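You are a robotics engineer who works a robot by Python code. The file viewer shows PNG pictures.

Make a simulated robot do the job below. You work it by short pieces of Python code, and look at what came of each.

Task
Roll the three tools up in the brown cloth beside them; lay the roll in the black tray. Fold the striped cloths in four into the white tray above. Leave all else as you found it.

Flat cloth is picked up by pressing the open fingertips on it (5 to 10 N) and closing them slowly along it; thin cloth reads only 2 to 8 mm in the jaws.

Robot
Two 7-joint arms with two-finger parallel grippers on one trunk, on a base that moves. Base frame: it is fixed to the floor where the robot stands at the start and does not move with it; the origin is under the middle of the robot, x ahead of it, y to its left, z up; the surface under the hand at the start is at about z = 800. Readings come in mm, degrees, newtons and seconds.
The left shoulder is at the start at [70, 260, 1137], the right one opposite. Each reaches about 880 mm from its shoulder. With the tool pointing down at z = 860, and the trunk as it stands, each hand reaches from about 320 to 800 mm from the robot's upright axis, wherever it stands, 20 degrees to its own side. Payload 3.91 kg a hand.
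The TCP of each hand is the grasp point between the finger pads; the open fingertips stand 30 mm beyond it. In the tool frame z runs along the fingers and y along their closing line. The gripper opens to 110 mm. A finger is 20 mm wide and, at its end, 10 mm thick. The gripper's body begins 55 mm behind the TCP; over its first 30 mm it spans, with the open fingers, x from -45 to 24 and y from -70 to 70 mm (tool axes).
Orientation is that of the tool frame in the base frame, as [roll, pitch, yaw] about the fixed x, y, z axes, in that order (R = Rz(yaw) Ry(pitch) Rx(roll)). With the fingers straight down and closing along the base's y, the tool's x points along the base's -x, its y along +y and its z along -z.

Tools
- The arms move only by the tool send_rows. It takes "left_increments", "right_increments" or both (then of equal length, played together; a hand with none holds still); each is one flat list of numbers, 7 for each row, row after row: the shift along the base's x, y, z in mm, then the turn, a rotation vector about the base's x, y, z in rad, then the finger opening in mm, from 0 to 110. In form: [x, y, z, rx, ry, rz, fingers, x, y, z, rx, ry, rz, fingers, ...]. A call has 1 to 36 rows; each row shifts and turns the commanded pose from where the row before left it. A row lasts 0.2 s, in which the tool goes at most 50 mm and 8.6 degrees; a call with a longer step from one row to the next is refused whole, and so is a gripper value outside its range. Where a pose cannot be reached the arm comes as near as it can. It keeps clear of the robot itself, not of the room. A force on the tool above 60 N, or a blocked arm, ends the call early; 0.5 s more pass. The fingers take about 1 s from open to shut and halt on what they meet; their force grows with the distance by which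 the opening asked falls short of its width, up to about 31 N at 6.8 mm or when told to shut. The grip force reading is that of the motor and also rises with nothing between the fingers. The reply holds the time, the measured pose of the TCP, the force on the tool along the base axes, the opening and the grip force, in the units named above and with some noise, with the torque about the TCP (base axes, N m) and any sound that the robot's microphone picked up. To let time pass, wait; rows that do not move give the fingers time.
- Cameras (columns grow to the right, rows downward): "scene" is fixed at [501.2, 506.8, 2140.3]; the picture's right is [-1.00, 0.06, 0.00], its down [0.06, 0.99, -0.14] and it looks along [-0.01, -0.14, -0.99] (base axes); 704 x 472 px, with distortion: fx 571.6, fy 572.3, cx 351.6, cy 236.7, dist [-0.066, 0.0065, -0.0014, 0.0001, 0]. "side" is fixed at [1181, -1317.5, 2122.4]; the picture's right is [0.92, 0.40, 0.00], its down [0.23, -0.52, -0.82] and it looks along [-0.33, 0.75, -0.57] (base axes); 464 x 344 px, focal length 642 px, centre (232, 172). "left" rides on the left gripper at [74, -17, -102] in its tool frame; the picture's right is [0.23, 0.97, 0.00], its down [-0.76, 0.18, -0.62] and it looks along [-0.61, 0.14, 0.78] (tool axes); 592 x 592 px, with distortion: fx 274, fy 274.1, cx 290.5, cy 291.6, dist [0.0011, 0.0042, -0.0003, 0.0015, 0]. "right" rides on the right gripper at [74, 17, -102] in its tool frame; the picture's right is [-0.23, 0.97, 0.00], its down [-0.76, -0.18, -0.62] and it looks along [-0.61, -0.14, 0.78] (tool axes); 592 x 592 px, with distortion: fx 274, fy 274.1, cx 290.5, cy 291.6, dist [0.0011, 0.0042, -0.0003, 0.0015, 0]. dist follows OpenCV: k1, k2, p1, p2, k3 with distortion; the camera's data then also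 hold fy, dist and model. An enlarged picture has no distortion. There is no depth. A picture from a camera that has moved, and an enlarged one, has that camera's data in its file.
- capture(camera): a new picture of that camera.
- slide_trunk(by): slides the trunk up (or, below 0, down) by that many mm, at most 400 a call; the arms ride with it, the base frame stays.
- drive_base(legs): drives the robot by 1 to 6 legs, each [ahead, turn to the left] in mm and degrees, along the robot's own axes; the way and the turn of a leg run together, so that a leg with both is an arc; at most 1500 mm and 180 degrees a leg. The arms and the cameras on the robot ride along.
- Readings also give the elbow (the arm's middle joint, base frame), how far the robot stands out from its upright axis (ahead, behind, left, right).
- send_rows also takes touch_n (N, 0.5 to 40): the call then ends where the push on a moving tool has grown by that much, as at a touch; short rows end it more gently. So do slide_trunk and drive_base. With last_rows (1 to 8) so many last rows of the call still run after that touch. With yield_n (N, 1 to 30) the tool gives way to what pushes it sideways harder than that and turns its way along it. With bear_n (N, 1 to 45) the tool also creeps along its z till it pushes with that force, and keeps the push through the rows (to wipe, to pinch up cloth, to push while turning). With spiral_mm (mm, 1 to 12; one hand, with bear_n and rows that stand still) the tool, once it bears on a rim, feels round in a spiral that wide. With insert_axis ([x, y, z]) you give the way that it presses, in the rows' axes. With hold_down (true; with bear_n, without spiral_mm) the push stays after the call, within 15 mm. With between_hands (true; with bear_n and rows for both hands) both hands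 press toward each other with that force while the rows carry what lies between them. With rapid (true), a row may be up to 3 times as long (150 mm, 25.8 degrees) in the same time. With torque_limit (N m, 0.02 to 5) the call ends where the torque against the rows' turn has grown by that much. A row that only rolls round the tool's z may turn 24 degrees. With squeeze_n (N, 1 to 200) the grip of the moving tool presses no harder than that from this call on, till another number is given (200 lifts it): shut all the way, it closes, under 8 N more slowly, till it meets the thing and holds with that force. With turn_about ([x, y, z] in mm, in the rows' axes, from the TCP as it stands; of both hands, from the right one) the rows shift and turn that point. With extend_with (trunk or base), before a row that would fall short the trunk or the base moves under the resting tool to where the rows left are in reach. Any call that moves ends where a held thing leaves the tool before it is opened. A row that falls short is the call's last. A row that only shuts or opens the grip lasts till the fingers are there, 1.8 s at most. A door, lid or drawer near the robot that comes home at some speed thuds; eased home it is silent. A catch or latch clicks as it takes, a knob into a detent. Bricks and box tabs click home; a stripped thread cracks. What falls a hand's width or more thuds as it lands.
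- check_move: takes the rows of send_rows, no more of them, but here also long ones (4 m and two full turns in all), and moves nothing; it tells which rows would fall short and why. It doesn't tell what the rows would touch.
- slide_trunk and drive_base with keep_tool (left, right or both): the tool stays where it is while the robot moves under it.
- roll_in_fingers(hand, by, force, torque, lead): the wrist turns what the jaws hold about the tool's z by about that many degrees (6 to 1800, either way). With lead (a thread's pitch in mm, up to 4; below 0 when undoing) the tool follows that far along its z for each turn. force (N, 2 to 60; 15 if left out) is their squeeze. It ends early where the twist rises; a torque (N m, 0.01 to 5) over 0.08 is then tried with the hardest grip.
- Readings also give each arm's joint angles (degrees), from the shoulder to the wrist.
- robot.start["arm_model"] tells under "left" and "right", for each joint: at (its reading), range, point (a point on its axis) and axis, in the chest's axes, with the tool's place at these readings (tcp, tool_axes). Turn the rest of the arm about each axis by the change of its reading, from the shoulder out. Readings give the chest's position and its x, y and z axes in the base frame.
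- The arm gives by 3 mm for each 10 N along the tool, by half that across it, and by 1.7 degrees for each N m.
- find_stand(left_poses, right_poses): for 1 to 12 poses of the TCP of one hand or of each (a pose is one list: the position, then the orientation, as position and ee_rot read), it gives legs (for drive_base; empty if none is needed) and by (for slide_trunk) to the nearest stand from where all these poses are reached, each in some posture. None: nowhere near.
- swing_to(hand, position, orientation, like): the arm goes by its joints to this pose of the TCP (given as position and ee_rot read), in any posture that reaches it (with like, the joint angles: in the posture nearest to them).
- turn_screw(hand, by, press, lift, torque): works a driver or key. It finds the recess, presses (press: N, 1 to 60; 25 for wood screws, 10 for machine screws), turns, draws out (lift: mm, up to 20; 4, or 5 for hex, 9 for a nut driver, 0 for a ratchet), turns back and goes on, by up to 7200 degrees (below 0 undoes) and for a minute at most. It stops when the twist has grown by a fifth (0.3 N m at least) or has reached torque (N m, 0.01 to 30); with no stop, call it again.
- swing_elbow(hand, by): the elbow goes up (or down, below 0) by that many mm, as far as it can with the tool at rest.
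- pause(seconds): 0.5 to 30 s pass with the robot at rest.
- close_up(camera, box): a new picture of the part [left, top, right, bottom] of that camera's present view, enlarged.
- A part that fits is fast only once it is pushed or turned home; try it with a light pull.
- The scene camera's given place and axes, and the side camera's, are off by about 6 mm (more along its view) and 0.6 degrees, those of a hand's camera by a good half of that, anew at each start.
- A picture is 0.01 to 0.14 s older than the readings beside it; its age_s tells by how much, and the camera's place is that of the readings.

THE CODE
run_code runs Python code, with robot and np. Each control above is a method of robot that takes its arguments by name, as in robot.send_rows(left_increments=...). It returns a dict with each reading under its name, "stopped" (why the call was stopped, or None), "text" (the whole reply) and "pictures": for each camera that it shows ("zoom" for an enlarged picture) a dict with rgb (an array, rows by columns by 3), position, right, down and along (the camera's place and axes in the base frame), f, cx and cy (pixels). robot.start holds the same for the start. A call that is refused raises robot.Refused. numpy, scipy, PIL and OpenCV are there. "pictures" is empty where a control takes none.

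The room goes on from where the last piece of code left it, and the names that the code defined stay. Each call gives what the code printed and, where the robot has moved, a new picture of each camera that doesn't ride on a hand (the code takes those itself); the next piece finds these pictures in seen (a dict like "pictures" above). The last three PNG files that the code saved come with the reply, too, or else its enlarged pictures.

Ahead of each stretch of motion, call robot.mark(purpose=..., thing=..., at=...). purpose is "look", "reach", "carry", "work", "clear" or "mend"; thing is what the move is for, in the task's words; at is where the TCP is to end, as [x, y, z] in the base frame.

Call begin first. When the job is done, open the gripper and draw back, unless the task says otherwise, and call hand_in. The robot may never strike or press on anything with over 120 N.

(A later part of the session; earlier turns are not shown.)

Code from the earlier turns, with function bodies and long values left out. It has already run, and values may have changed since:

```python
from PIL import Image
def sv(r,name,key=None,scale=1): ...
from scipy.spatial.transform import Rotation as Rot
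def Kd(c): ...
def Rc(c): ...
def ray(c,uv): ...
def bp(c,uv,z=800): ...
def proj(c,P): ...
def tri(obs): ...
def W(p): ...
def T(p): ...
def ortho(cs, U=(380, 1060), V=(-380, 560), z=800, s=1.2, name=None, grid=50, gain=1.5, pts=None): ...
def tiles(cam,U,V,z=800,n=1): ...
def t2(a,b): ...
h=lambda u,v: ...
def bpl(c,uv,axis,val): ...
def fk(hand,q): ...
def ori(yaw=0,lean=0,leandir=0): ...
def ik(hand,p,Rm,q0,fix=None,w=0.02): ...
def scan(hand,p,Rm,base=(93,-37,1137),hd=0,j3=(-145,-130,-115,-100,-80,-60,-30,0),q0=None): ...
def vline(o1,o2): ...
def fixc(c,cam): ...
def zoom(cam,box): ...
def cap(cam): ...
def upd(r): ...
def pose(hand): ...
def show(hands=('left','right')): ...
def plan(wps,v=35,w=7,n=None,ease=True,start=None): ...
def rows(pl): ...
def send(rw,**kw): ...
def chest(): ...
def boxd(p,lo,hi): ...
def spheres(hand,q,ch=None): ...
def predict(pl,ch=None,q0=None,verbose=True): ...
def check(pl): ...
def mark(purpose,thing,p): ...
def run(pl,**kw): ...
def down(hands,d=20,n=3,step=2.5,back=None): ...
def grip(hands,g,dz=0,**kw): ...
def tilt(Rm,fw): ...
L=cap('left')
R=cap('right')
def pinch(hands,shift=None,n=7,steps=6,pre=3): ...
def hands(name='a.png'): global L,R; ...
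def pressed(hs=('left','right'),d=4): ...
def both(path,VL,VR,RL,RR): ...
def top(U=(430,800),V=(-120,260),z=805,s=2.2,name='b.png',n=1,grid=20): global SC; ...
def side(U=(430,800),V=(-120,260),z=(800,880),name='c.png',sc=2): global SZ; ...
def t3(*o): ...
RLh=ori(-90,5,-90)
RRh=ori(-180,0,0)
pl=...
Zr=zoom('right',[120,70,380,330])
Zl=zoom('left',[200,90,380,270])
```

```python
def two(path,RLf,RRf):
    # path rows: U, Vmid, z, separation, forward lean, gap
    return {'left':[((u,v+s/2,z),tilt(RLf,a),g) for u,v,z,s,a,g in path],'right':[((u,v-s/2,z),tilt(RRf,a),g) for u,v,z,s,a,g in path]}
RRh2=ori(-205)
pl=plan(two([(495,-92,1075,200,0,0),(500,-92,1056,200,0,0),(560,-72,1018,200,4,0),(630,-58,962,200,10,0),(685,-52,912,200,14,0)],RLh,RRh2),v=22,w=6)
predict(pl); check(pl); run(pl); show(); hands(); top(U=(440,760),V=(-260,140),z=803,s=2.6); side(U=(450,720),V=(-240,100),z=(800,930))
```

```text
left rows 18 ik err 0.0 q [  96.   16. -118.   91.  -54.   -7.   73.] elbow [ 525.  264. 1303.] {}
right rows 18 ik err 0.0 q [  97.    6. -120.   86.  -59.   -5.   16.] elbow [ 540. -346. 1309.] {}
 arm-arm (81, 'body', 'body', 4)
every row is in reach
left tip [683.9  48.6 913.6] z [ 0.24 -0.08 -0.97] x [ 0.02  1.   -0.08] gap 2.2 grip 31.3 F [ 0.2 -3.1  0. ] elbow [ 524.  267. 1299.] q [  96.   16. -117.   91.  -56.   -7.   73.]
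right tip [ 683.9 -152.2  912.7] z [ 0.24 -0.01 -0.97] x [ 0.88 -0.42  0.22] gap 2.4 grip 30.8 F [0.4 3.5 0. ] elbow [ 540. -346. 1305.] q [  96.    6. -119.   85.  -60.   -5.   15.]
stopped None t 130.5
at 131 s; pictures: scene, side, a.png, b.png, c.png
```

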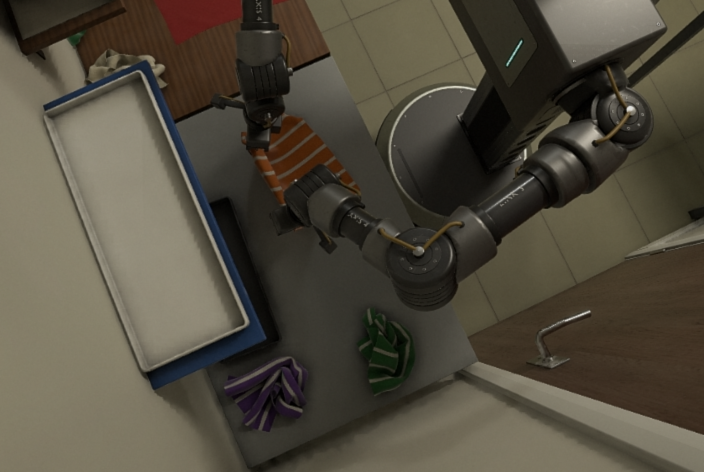

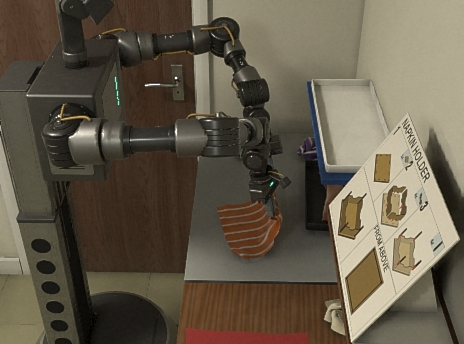

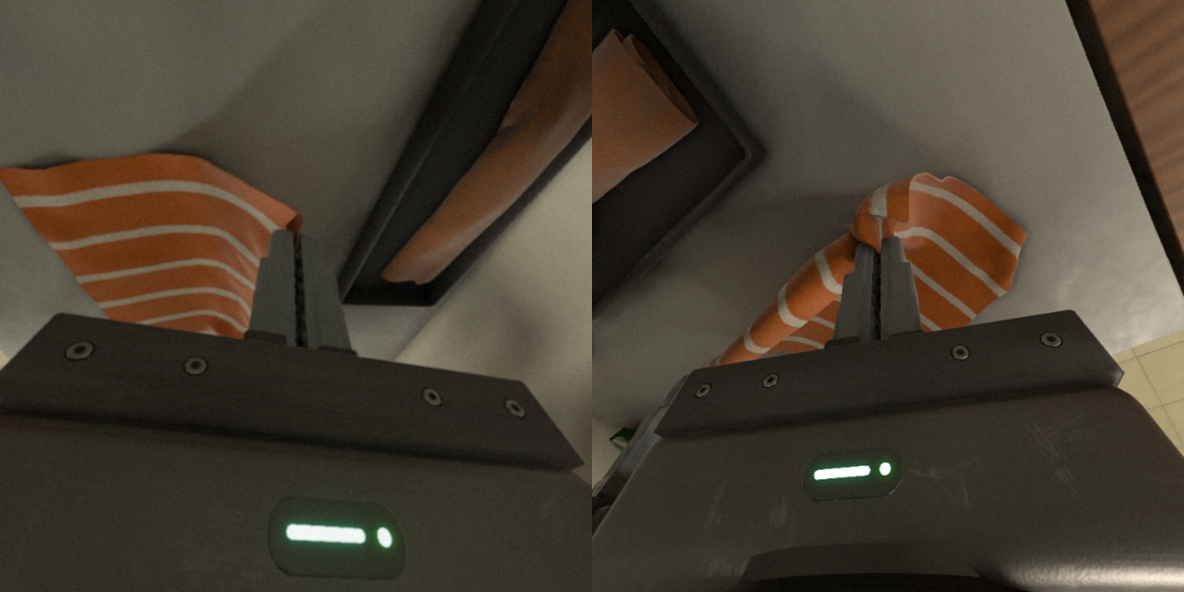

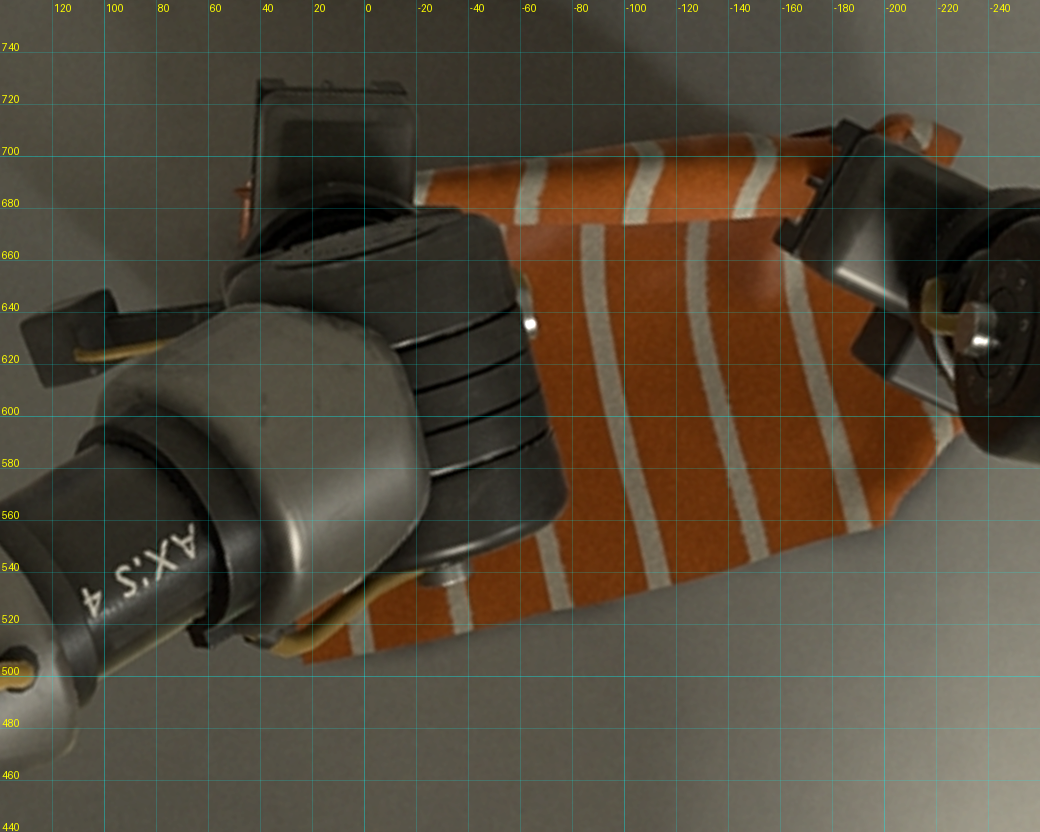

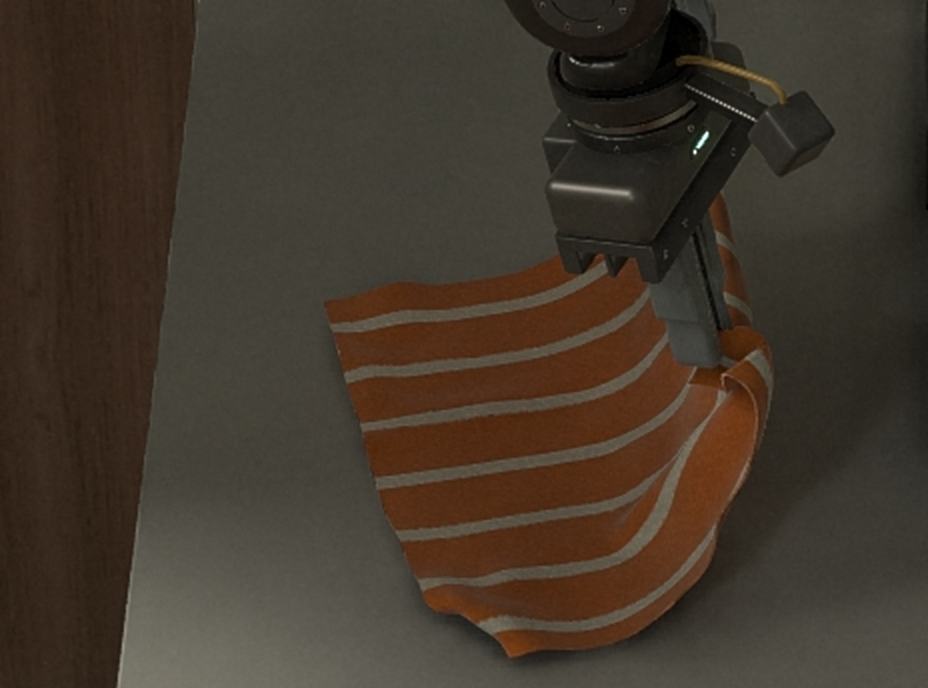

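```python
def rz(a): return Rot.from_euler('z',a,degrees=True).as_matrix()
def pair(path,RLf,RRf):
    # rows: Umid, Vmid, z, separation, turn of the pair, forward lean, gap
    o={'left':[],'right':[]}
    for u,v,z,s,t,a,g in path:
        e=rz(t)@np.array([0,s/2,0]); c=np.array([u,v,z],float)
        o['left'].append((c+e,rz(t)@tilt(RLf,a),g)); o['right'].append((c-e,rz(t)@tilt(RRf,a),g))
    return o
pl=plan(pair([(712,-28,912,200,10,20,0),(735,-8,910,200,17,24,0)],RLh,RRh2),v=14,w=5)
predict(pl); check(pl); run(pl); show(); hands(); top(U=(460,790),V=(-240,160),z=803,s=2.6); side(U=(500,770),V=(-220,120),z=(800,930))
```

```text
left rows 8 ik err 0.0 q [  94.   18. -118.   94.  -59.  -22.   90.] elbow [ 522.  276. 1290.] {}
right rows 8 ik err 0.0 q [  95.    1. -123.   71.  -46.   -5.   -8.] elbow [ 540. -315. 1290.] {'shelf': (50, 'cam', 8)}
 arm-arm (80, 'body', 'body', 0)
every row is in reach
left tip [706.6  87.4 909.3] z [ 0.41  0.04 -0.91] x [-0.25  0.96 -0.07] gap 2.2 grip 30.8 F [ 0.6 -2.5  0. ] elbow [ 523.  273. 1293.] q [  94.   17. -119.   93.  -58.  -21.   90.]
right tip [ 765.2 -104.5  909.9] z [ 0.39  0.12 -0.91] x [ 0.91 -0.17  0.37] gap 2.4 grip 31.5 F [-0.2  3.3 -0.2] elbow [ 540. -315. 1291.] q [  94.    1. -124.   71.  -46.   -5.   -7.]
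stopped None t 132.7
at 133 s; pictures: scene, side, a.png, b.png, c.png
```

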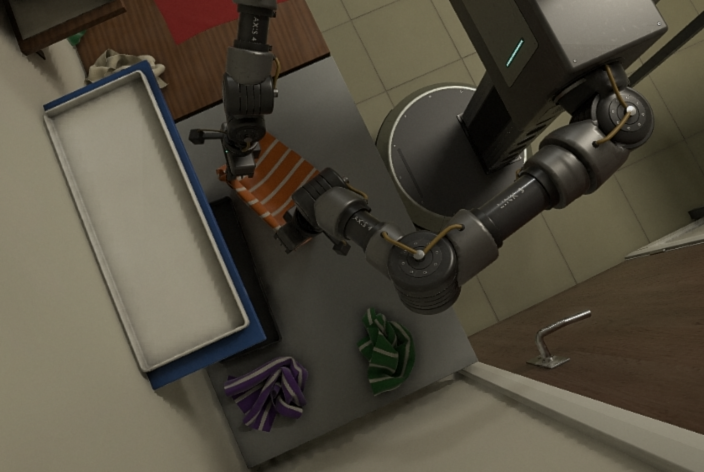

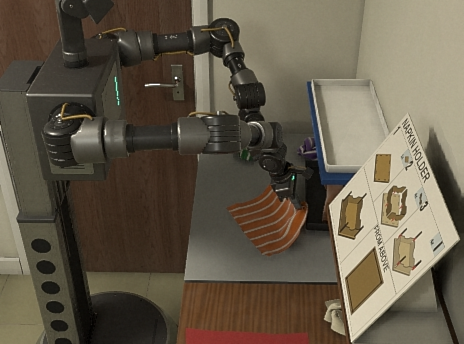

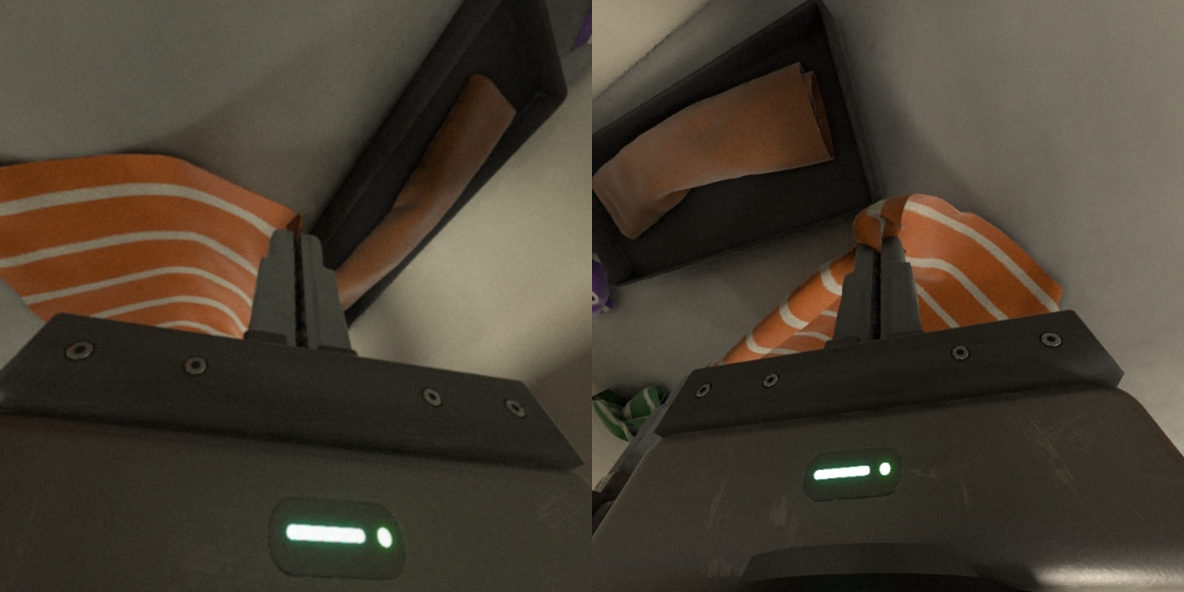

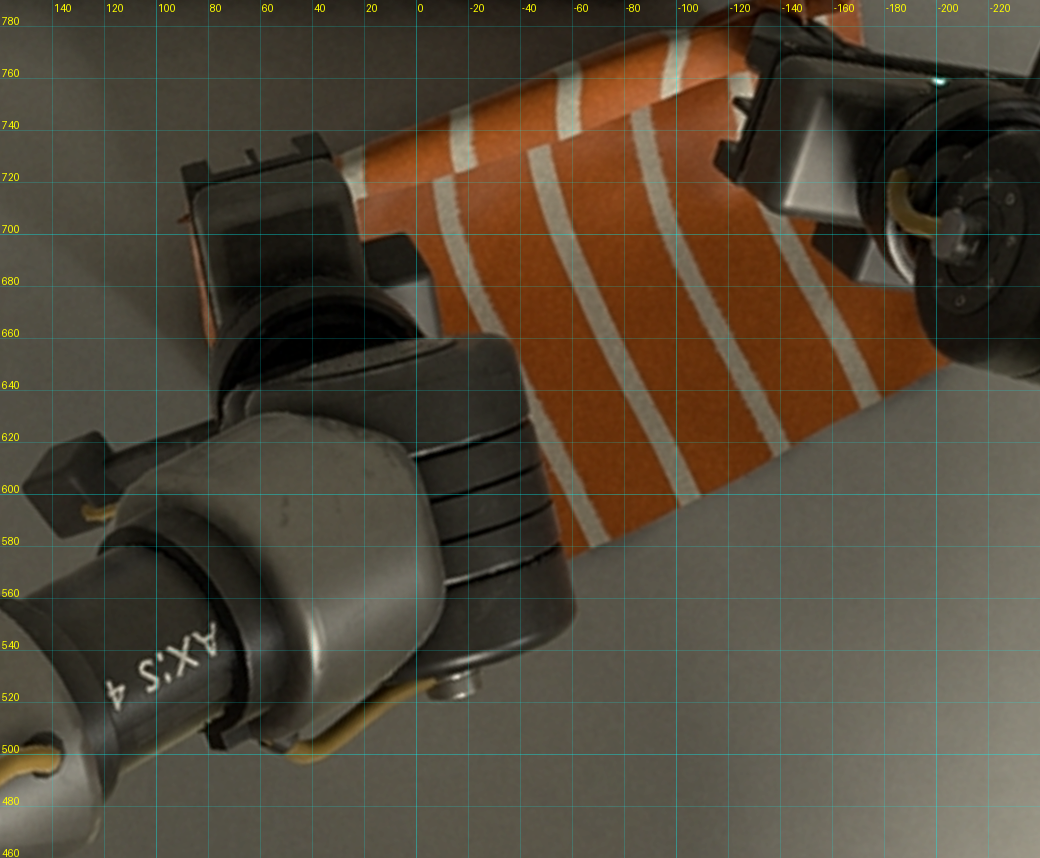

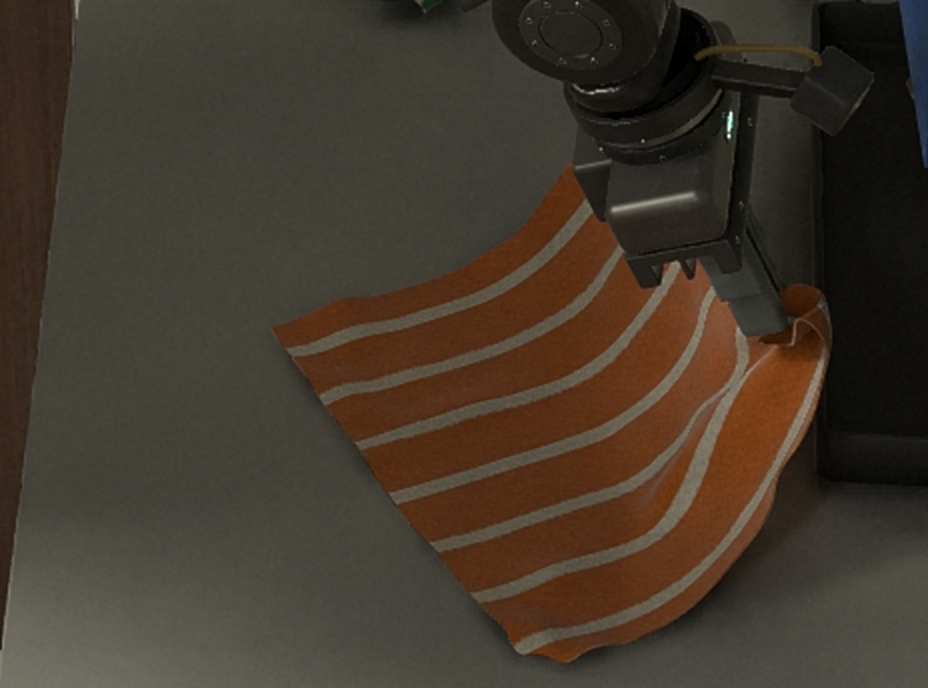

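```python
for nm,uv in dict(left=(272,328),s1=(292,353),s3=(360,446),s6=(476,599),s7=(518,650),right=(570,661)).items(): print(nm,T(bp(SZ,h(*uv),802)).round(1))
ortho([SZ],U=(500,800),V=(-260,120),s=2.8,z=802,name='a.png',grid=20,gain=1.4);
ortho([R],U=(620,800),V=(-280,-100),s=4,z=802,name='b.png',grid=20,gain=1.3);
```

```text
left [537.4  19.1 802. ]
s1 [ 5.478e+02 -1.000e-01  8.020e+02]
s3 [582.  -69.1 802. ]
s6 [ 636.3 -174.8  802. ]
s7 [ 654.8 -208.   802. ]
right [ 677.7 -214.5  802. ]
at 133 s; pictures: a.png, b.png
```

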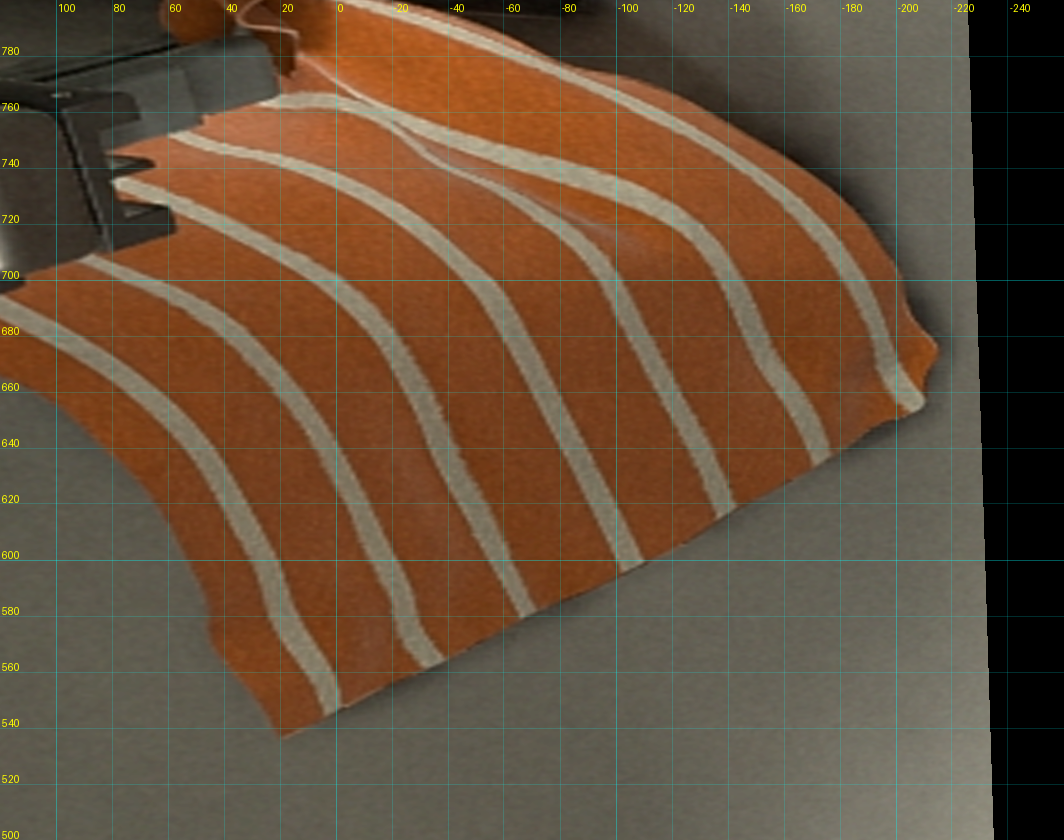

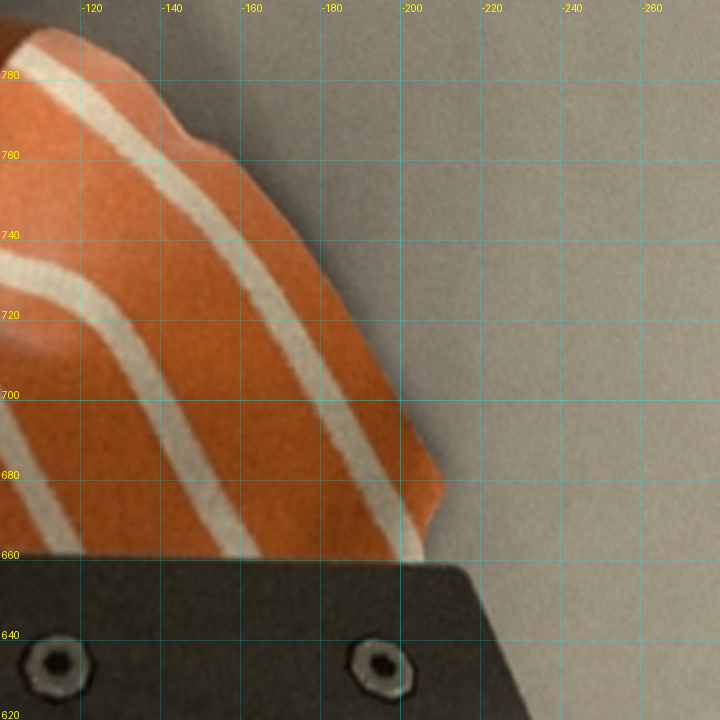

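```python
def frame(o,ang):
    e1=rz(ang)@np.array([1.,0,0]); e2=rz(ang)@np.array([0,1.,0]); o=np.array([o[0],o[1],800.])
    return (lambda d,s,hh: o+d*e1-s*e2+np.array([0,0,hh])),e1,e2
A0=27.3; F,e1,e2=frame((537,19),A0)
RLf=rz(A0)@ori(-90); RRf=rz(A0)@ori(-180)
def lt(Rm,a): return rz(A0)@tilt(rz(-A0)@Rm,a)
pl=plan({'left':[(F(160,17,90),lt(RLf,20),0),(F(115,20,80),lt(RLf,14),0),(F(65,20,54),lt(RLf,6),0),(F(35,20,18),RLf,0)],
         'right':[(F(148,215,102),lt(rz(-20)@RRf,22),0),(F(108,218,95),lt(rz(-10)@RRf,14),0),(F(55,219,64),lt(RRf,6),0),(F(20,219,20),RRf,0)]},v=16,w=5)
predict(pl); check(pl); mark('work','the orange striped cloth',F(35,20,4)); run(pl); show(); hands(); top(U=(460,800),V=(-260,140),z=803,s=2.6); side(U=(500,790),V=(-240,100),z=(800,860))
```

```text
left rows 15 ik err 0.0 q [  83.    9. -114.   89.  -64.   -7.  106.] elbow [ 527.  221. 1219.] {}
right rows 15 ik err 0.0 q [  92.   -0. -137.   74.  -45.   14.  -38.] elbow [ 540. -311. 1268.] {'shelf': (48, 'j6', 5)}
 arm-arm (68, 'j6', 'j6', 10)
every row is in reach
left tip [577.7  17.7 818.4] z [-0. -0. -1.] x [-0.46  0.89  0.  ] gap 2.2 grip 30.7 F [ 0.5 -1.4 -0.2] elbow [ 527.  223. 1217.] q [  83.   10. -114.   89.  -65.   -7.  106.]
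right tip [ 655.3 -168.1  819.2] z [ 0.  0. -1.] x [0.89 0.46 0.  ] gap 2.4 grip 31.0 F [-0.4  1.   0.6] elbow [ 539. -330. 1246.] q [  88.    3. -126.   72.  -54.    8.  -44.]
stopped None t 136.3
at 136 s; pictures: scene, side, a.png, b.png, c.png
```

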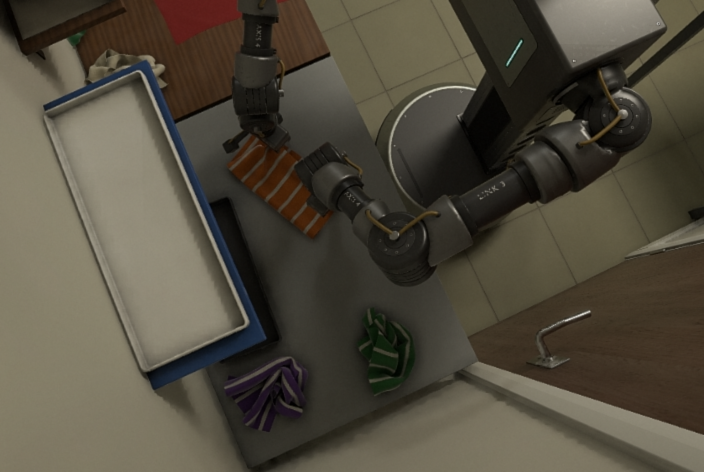

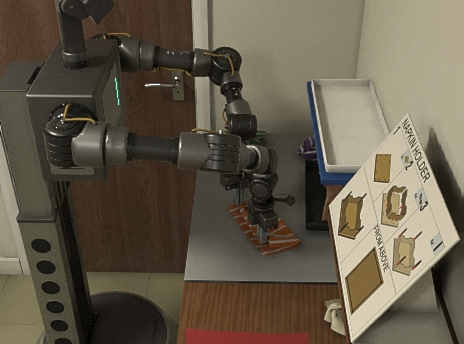

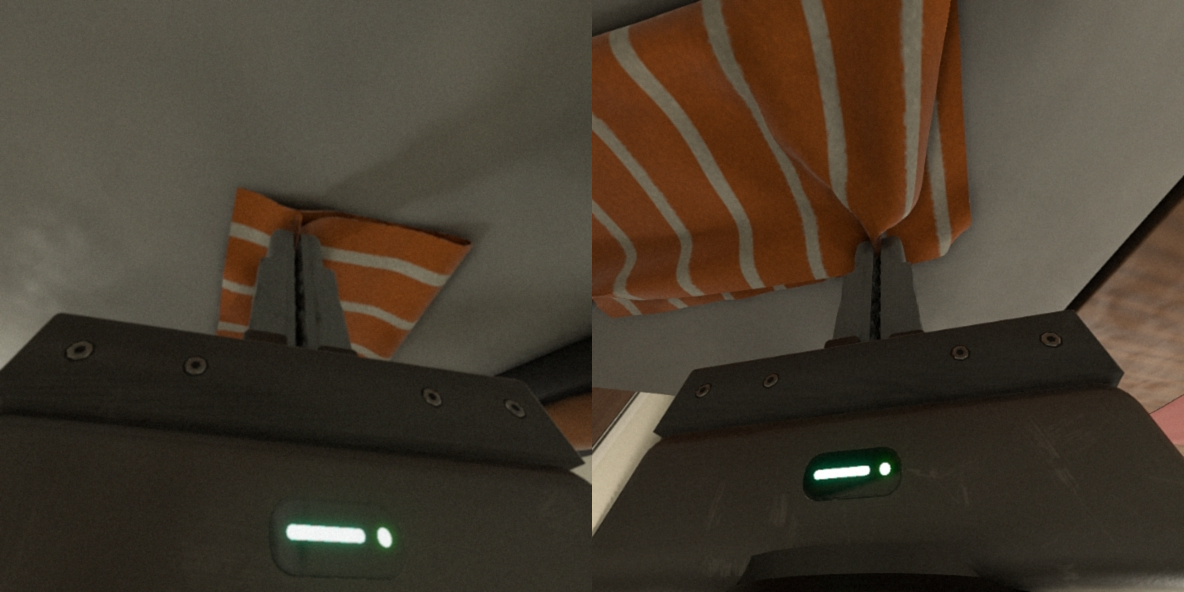

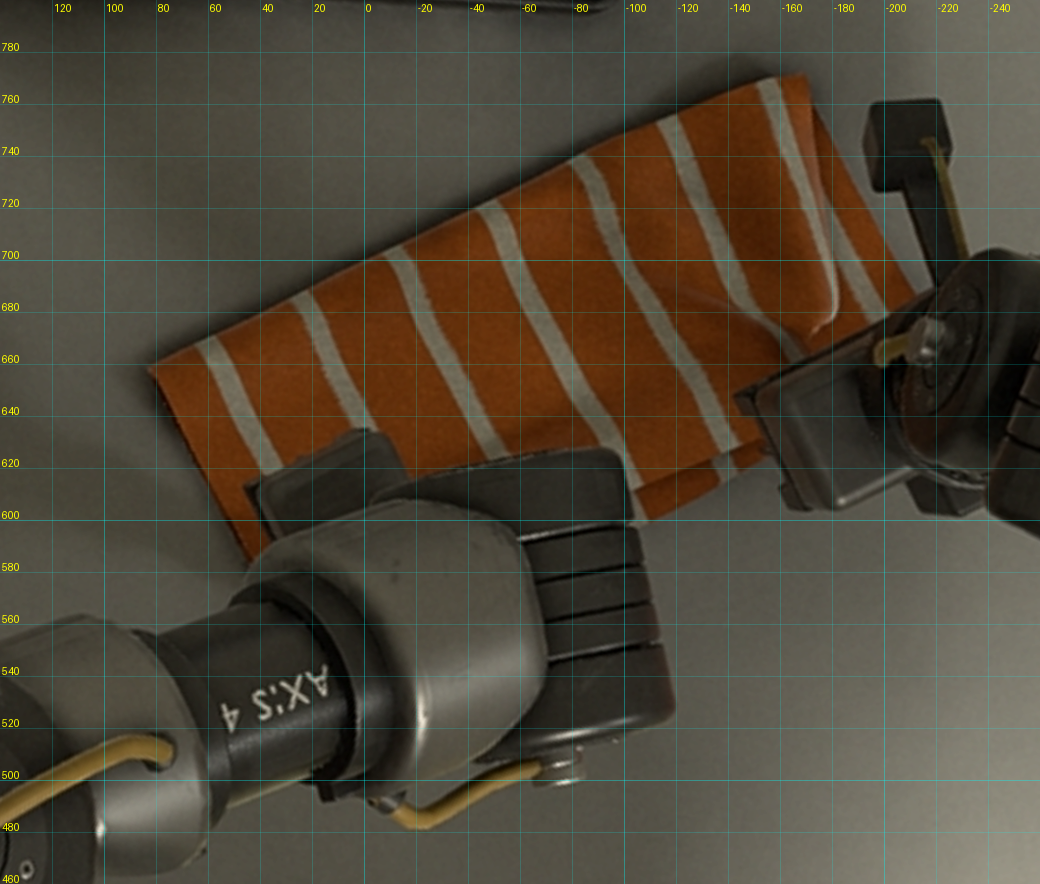

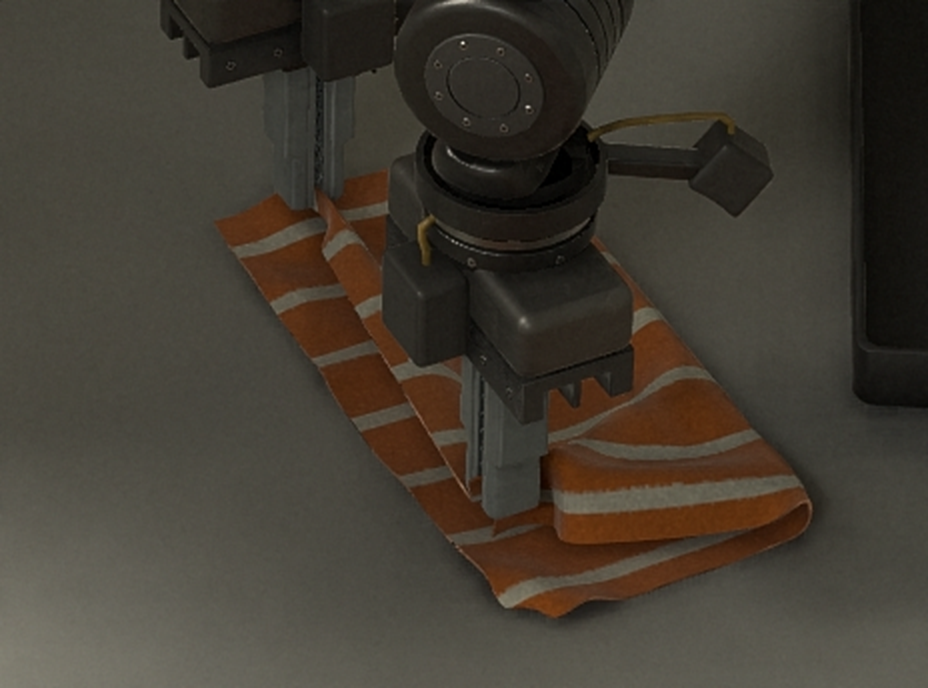

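```python
run(plan({'left':[(F(32,20,6),None,0)],'right':[(F(14,219,6),None,0)]},v=10))
def spread(spec,n=3,steps=6,pre=3):
    rw={}
    for hd,(g,sh) in spec.items():
        s=W(sh)/steps
        rw[hd+'_increments']=[[0,0,0,0,0,0,0]]*pre+[list(s)+[0,0,0,max(4,g*(i+1)/steps)] for i in range(steps)]+[[0,0,0,0,0,0,g]]
    return send(rw,bear_n=n)
spread({'left':(28,-14*e1),'right':(52,-26*e2)}); show(); hands(); side(U=(500,790),V=(-240,100),z=(800,860))
```

```text
left tip [562.2   9.7 802.5] z [-0.  0. -1.] x [-0.46  0.89  0.  ] gap 27.6 grip 0.0 F [ 0.5 -0.1  2.7] elbow [ 525.  215. 1203.] q [  80.    8. -114.   90.  -65.   -9.  108.]
right tip [ 662.4 -192.2  802.5] z [ 0.    0.01 -1.  ] x [0.89 0.46 0.  ] gap 51.6 grip 0.2 F [-0.1  0.9  2.8] elbow [ 538. -344. 1234.] q [  86.    5. -128.   70.  -52.    9.  -48.]
stopped None t 140.0
at 140 s; pictures: scene, side, a.png, c.png
```

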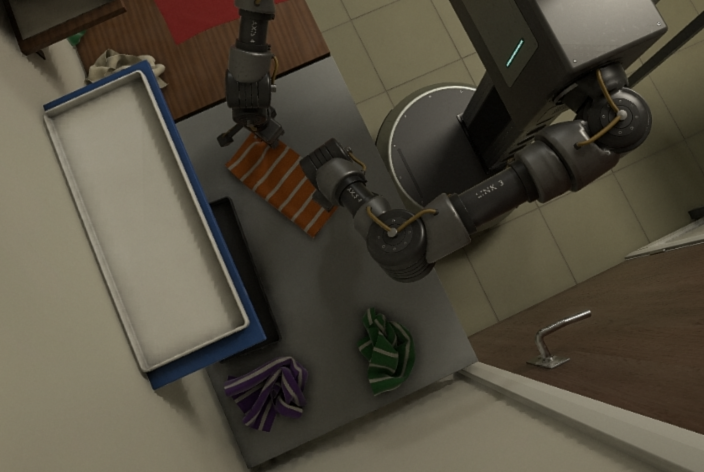

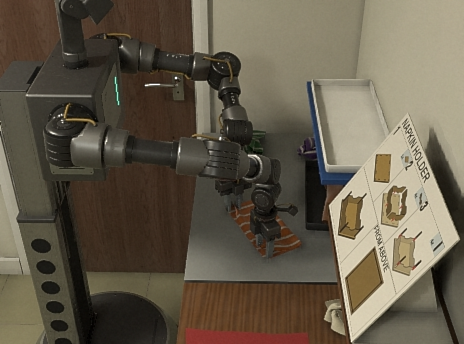

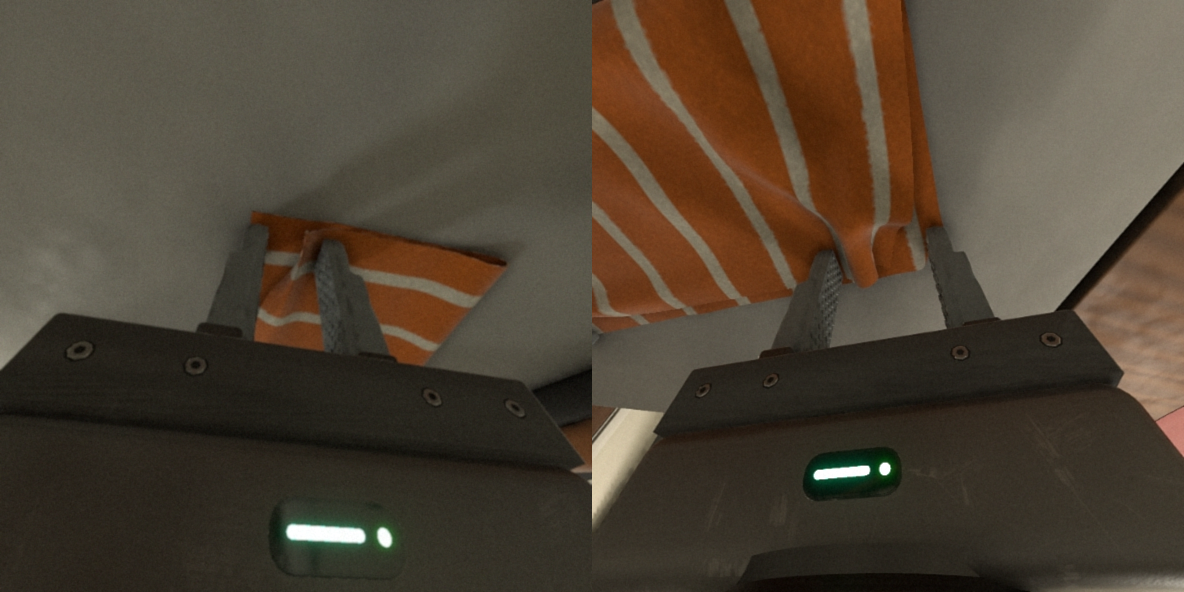

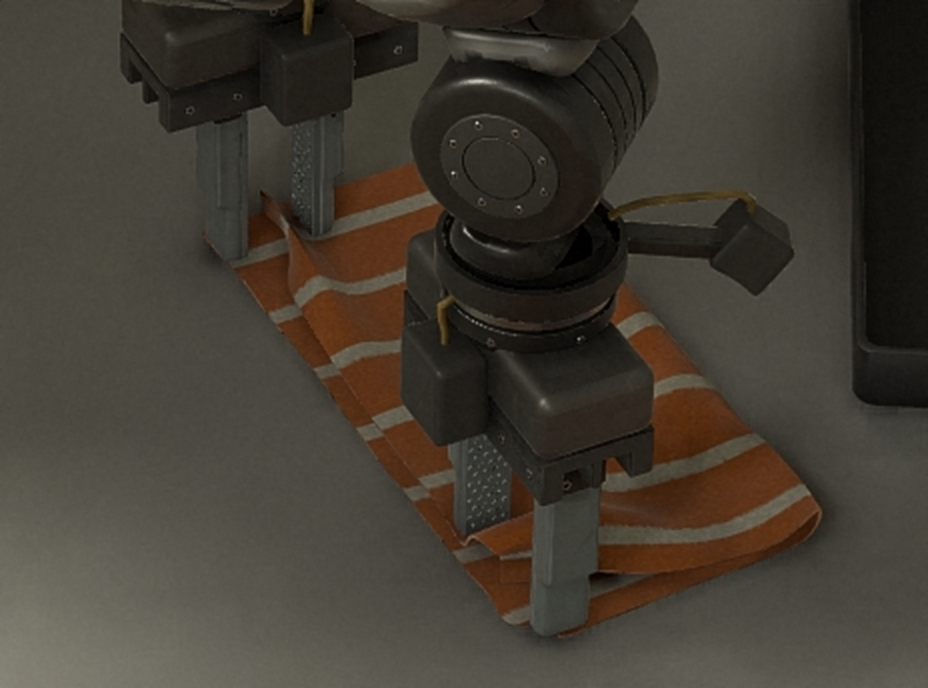

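```python
pL,_=pose('left'); pR,_=pose('right')
mark('clear','the orange striped cloth',pL+[0,0,35])
run(plan({'left':[(pL+[0,0,35],None,None)],'right':[(pR+[0,0,35],None,None)]},v=20,start=pressed(d=1.5))); show()
zl=zoom('left',[170,140,410,350]); zr=zoom('right',[170,140,410,350])
Image.fromarray(np.hstack([zl['rgb'],zr['rgb']])).save('a.png'); side(U=(520,720),V=(-230,50),z=(800,820))
ortho([zl],U=(510,640),V=(-60,70),s=4,z=804,name='b.png',grid=20,gain=1.3);
```

```text
left tip [562.2  10.  838.1] z [-0.  0. -1.] x [-0.46  0.89  0.  ] gap 27.6 grip 0.0 F [ 0.2 -0.3 -0.2] elbow [ 529.  222. 1226.] q [  84.   10. -112.   94.  -68.   -7.  111.]
right tip [ 662.7 -191.7  837.8] z [ 0.  0. -1.] x [0.89 0.46 0.  ] gap 51.6 grip 0.0 F [-0.2  0.4  0.2] elbow [ 540. -353. 1261.] q [  90.    7. -126.   74.  -55.    9.  -46.]
stopped None t 141.2
at 141 s; pictures: scene, side, a.png, c.png, b.png
```

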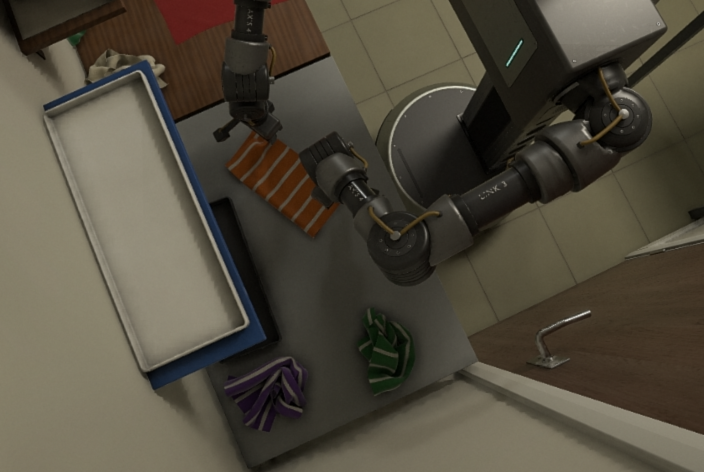

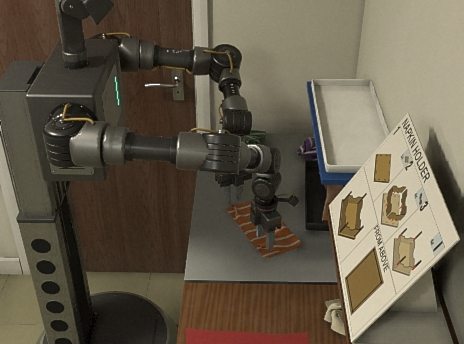

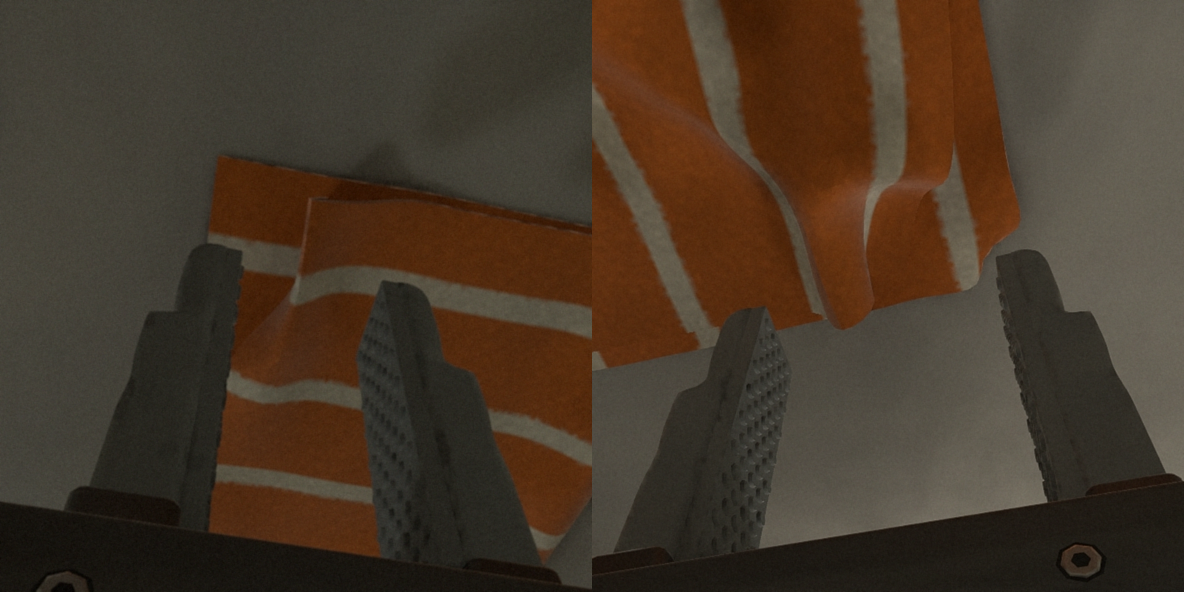

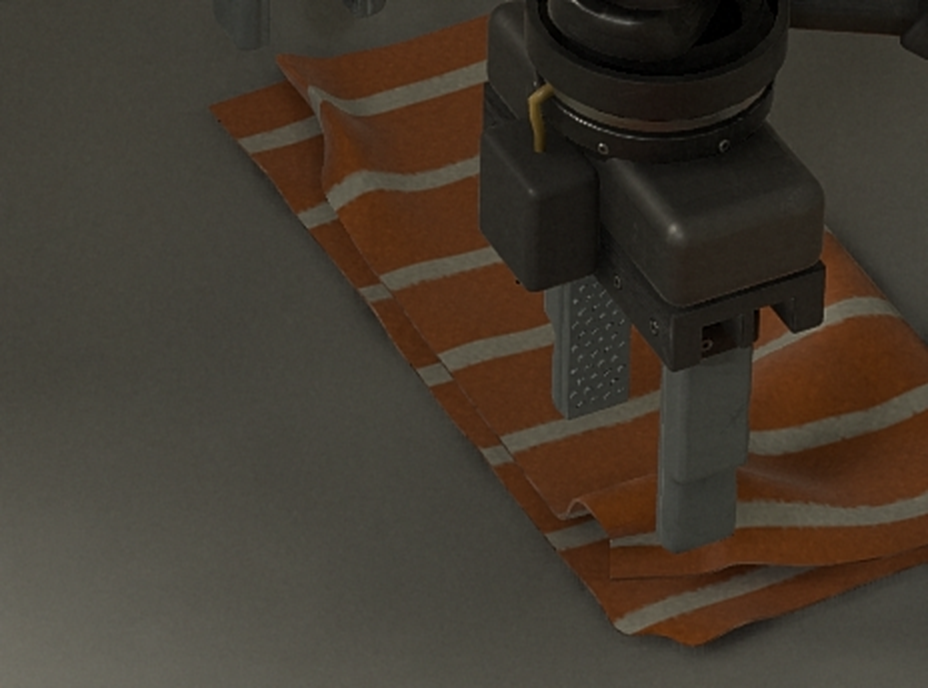

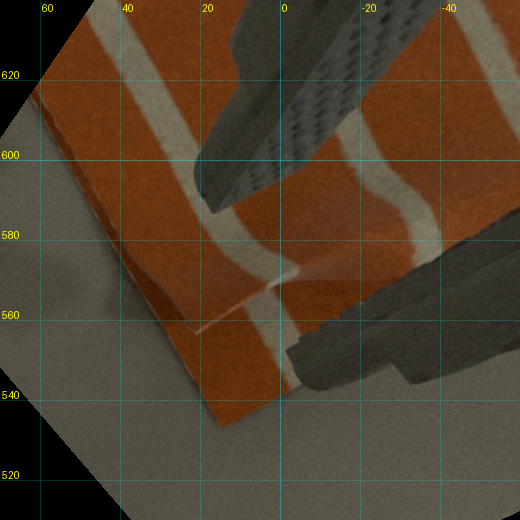

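```python
ortho([cap('scene')]+tiles('scene',(780,1030),(-310,280),z=1181,n=2),U=(780,1030),V=(-310,280),s=1.9,z=1181,name='a.png',grid=20,gain=1.2);
OL=ori(-90,12,-90); OR=ori(-270,12,90)
def reach(base,hd,Vs,poses=((975,1285,50),(915,1220,42),(860,1160,32))):
    ch=(np.array(base,float),rz(hd)); out=[]
    for hand,O,sg in (('left',OL,1),('right',OR,-1)):
        q=np.array([100,10,-120,60,-50,0,60.]); es=[]
        for u,z,a in poses:
            Rm=tilt(O,a); q,e=ik(hand,ch[1].T@(np.array([u,Vs+sg*50,z])-30*Rm[:,2]-ch[0]),ch[1].T@Rm,q,w=0.02); es.append((round(e),round(q[3]),round(q[1])))
        out.append(es)
    return out
for base in ((88,-79,1277),(170,-79,1277),(170,-79,1380)):
    for Vs,hds in ((-178,(0,-8)),(-20,(0,5)),(138,(0,12,20))):
        for hd in hds: print(base,Vs,hd,reach(base,hd,Vs))
```

```text
(88, -79, 1277) -178 0 [[(34, 14, -21), (0, 20, -21), (0, 44, -14)], [(0, 27, 1), (0, 56, 10), (0, 67, 14)]]
(88, -79, 1277) -178 -8 [[(4, 15, -14), (0, 50, -4), (0, 62, -1)], [(20, 13, -13), (0, 40, -6), (0, 55, -2)]]
(88, -79, 1277) -20 0 [[(0, 23, -5), (0, 55, 5), (0, 66, 8)], [(21, 14, -18), (0, 37, -13), (0, 53, -8)]]
(88, -79, 1277) -20 5 [[(13, 13, -13), (0, 45, -5), (0, 58, -1)], [(2, 15, -13), (0, 51, -4), (0, 63, 0)]]
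(88, -79, 1277) 138 0 [[(0, 30, 12), (0, 57, 22), (0, 68, 26)], [(78, 18, -23), (49, 22, -23), (37, 24, -23)]]
(88, -79, 1277) 138 12 [[(32, 11, -7), (0, 29, -2), (0, 49, 3)], [(35, 15, -18), (3, 17, -21), (0, 39, -14)]]
(88, -79, 1277) 138 20 [[(64, 11, -15), (24, 12, -15), (1, 15, -15)], [(6, 15, -11), (0, 47, -3), (0, 59, 0)]]
(170, -79, 1277) -178 0 [[(0, 41, -11), (0, 61, -5), (0, 71, -3)], [(0, 67, 18), (0, 82, 23), (0, 91, 25)]]
(170, -79, 1277) -178 -8 [[(0, 58, 3), (0, 74, 7), (0, 82, 9)], [(0, 53, 4), (0, 71, 10), (0, 80, 13)]]
(170, -79, 1277) -20 0 [[(0, 65, 13), (0, 80, 18), (0, 89, 20)], [(0, 50, -4), (0, 68, 1), (0, 77, 3)]]
(170, -79, 1277) -20 5 [[(0, 56, 5), (0, 73, 10), (0, 82, 12)], [(0, 60, 5), (0, 75, 9), (0, 84, 10)]]
(170, -79, 1277) 138 0 [[(0, 68, 30), (0, 83, 35), (0, 91, 38)], [(28, 26, -23), (11, 29, -23), (5, 39, -23)]]
(170, -79, 1277) 138 12 [[(0, 47, 8), (0, 67, 16), (0, 76, 19)], [(0, 34, -13), (0, 56, -7), (0, 66, -4)]]
(170, -79, 1277) 138 20 [[(0, 24, -10), (0, 55, 0), (0, 66, 3)], [(0, 54, 3), (0, 70, 6), (0, 78, 8)]]
(170, -79, 1380) -178 0 [[(0, 52, -7), (0, 66, -4), (0, 73, -2)], [(0, 74, 20), (0, 86, 24), (0, 92, 25)]]
(170, -79, 1380) -178 -8 [[(0, 67, 6), (0, 78, 8), (0, 84, 9)], [(0, 61, 7), (0, 75, 12), (0, 82, 13)]]
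(170, -79, 1380) -20 0 [[(0, 72, 16), (0, 84, 19), (0, 90, 20)], [(0, 59, -1), (0, 72, 2), (0, 79, 4)]]
(170, -79, 1380) -20 5 [[(0, 64, 8), (0, 77, 11), (0, 84, 13)], [(0, 68, 7), (0, 80, 10), (0, 86, 11)]]
(170, -79, 1380) 138 0 [[(0, 76, 33), (0, 87, 37), (0, 93, 39)], [(13, 27, -23), (0, 39, -22), (0, 45, -23)]]
(170, -79, 1380) 138 12 [[(0, 56, 12), (0, 71, 18), (0, 78, 20)], [(0, 47, -8), (0, 61, -5), (0, 68, -4)]]
(170, -79, 1380) 138 20 [[(0, 36, -4), (0, 58, 4), (0, 66, 6)], [(0, 63, 6), (0, 75, 7), (0, 80, 8)]]
at 141 s; pictures: a.png
```

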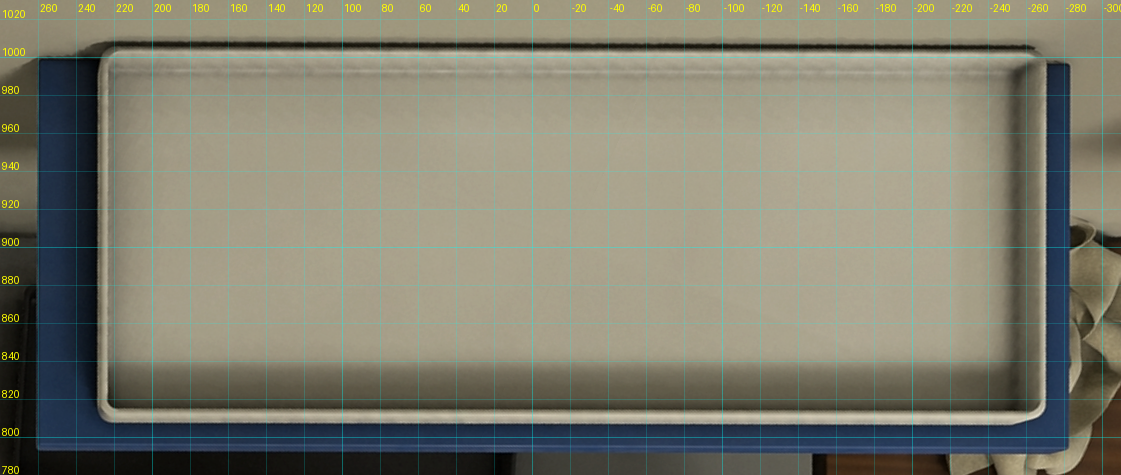

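```python
A1=27.9; G,e1,e2=frame((599,-105),A1)
def midpose(A,ll,lr): return ori(-180+A,ll,180+A), ori(-360+A,lr,A)
ML,MR=midpose(A1,6,22)
pl=plan({'left':[((610,5,865),ori(-90),36),((675,-25,865),ori(-130,4,200),40),(G(113,0,30),ML,40),(G(113,0,10),None,40)],
         'right':[((650,-200,875),ori(-215),44),((615,-160,875),ori(-295,14,30),40),(G(23,0,32),MR,40),(G(23,0,12),None,40)]},w=8)
predict(pl); check(pl)
```

```text
left rows 25 ik err 0.0 q [  82.  -17. -146.   35.  -45.   42.    8.] elbow [ 506.   60. 1204.] {'shelf': (47, 'j5', 23), 'wtray': (60, 'j5', 22)}
right rows 25 ik err 0.0 q [ 69.  12. -96.  91. -62. -37. 132.] elbow [ 511. -382. 1137.] {}
 arm-arm (14, 'j5', 'j5', 22)
every row is in reach
at 141 s; pictures: scene, side
```

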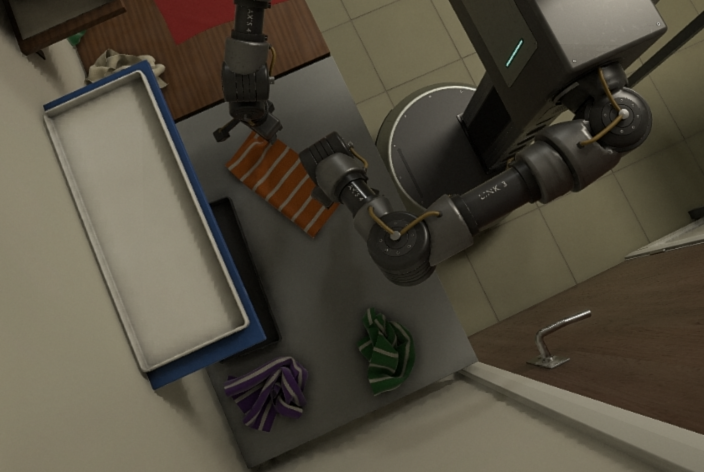

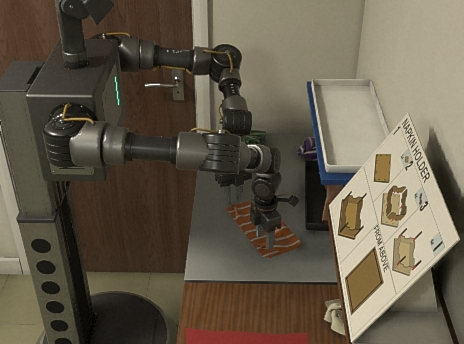

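```python
ML,MR=midpose(A1,8,24)
pl=plan({'left':[((610,15,865),ori(-90),36),((675,-15,865),ori(-130,6,200),40),(G(114,0,32),ML,40),(G(114,0,14),None,40)],
         'right':[((645,-205,875),ori(-215,4,40),44),((610,-160,875),ori(-295,20,35),40),(G(23,0,34),MR,40),(G(24,0,16),None,40)]},w=8)
predict(pl); check(pl); mark('reach','the orange striped cloth',G(114,0,4)); run(pl); show(); hands()
ortho([L],U=(600,780),V=(-140,40),s=3.5,z=804,name='b.png',grid=20,gain=1.4,pts=[G(114,0,0),G(24,0,0)]);
ortho([R],U=(550,730),V=(-190,-10),s=3.5,z=804,name='c.png',grid=20,gain=1.4,pts=[G(114,0,0),G(24,0,0)]);
```

```text
left rows 25 ik err 0.1 q [  81.  -18. -147.   30.  -47.   46.    5.] elbow [ 503.   55. 1196.] {'shelf': (42, 'j5', 22), 'wtray': (54, 'j5', 22)}
right rows 25 ik err 0.0 q [ 68.  13. -97.  93. -61. -39. 132.] elbow [ 510. -387. 1136.] {}
 arm-arm (27, 'j5', 'j5', 24)
every row is in reach
left tip [699.  -52.1 814.6] z [-0.12 -0.07 -0.99] x [ 0.87  0.47 -0.14] gap 39.6 grip 0.1 F [ 0.2 -0.3  0.3] elbow [ 500.   51. 1190.] q [  80.  -18. -145.   27.  -50.   46.    2.]
right tip [619.7 -94.  815.9] z [ 0.36  0.19 -0.91] x [-0.81 -0.43 -0.41] gap 39.6 grip 0.0 F [1.1 1.3 0. ] elbow [ 509. -388. 1134.] q [ 68.  13. -96.  93. -61. -40. 132.]
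stopped None t 146.8
at 147 s; pictures: scene, side, a.png, b.png, c.png
```

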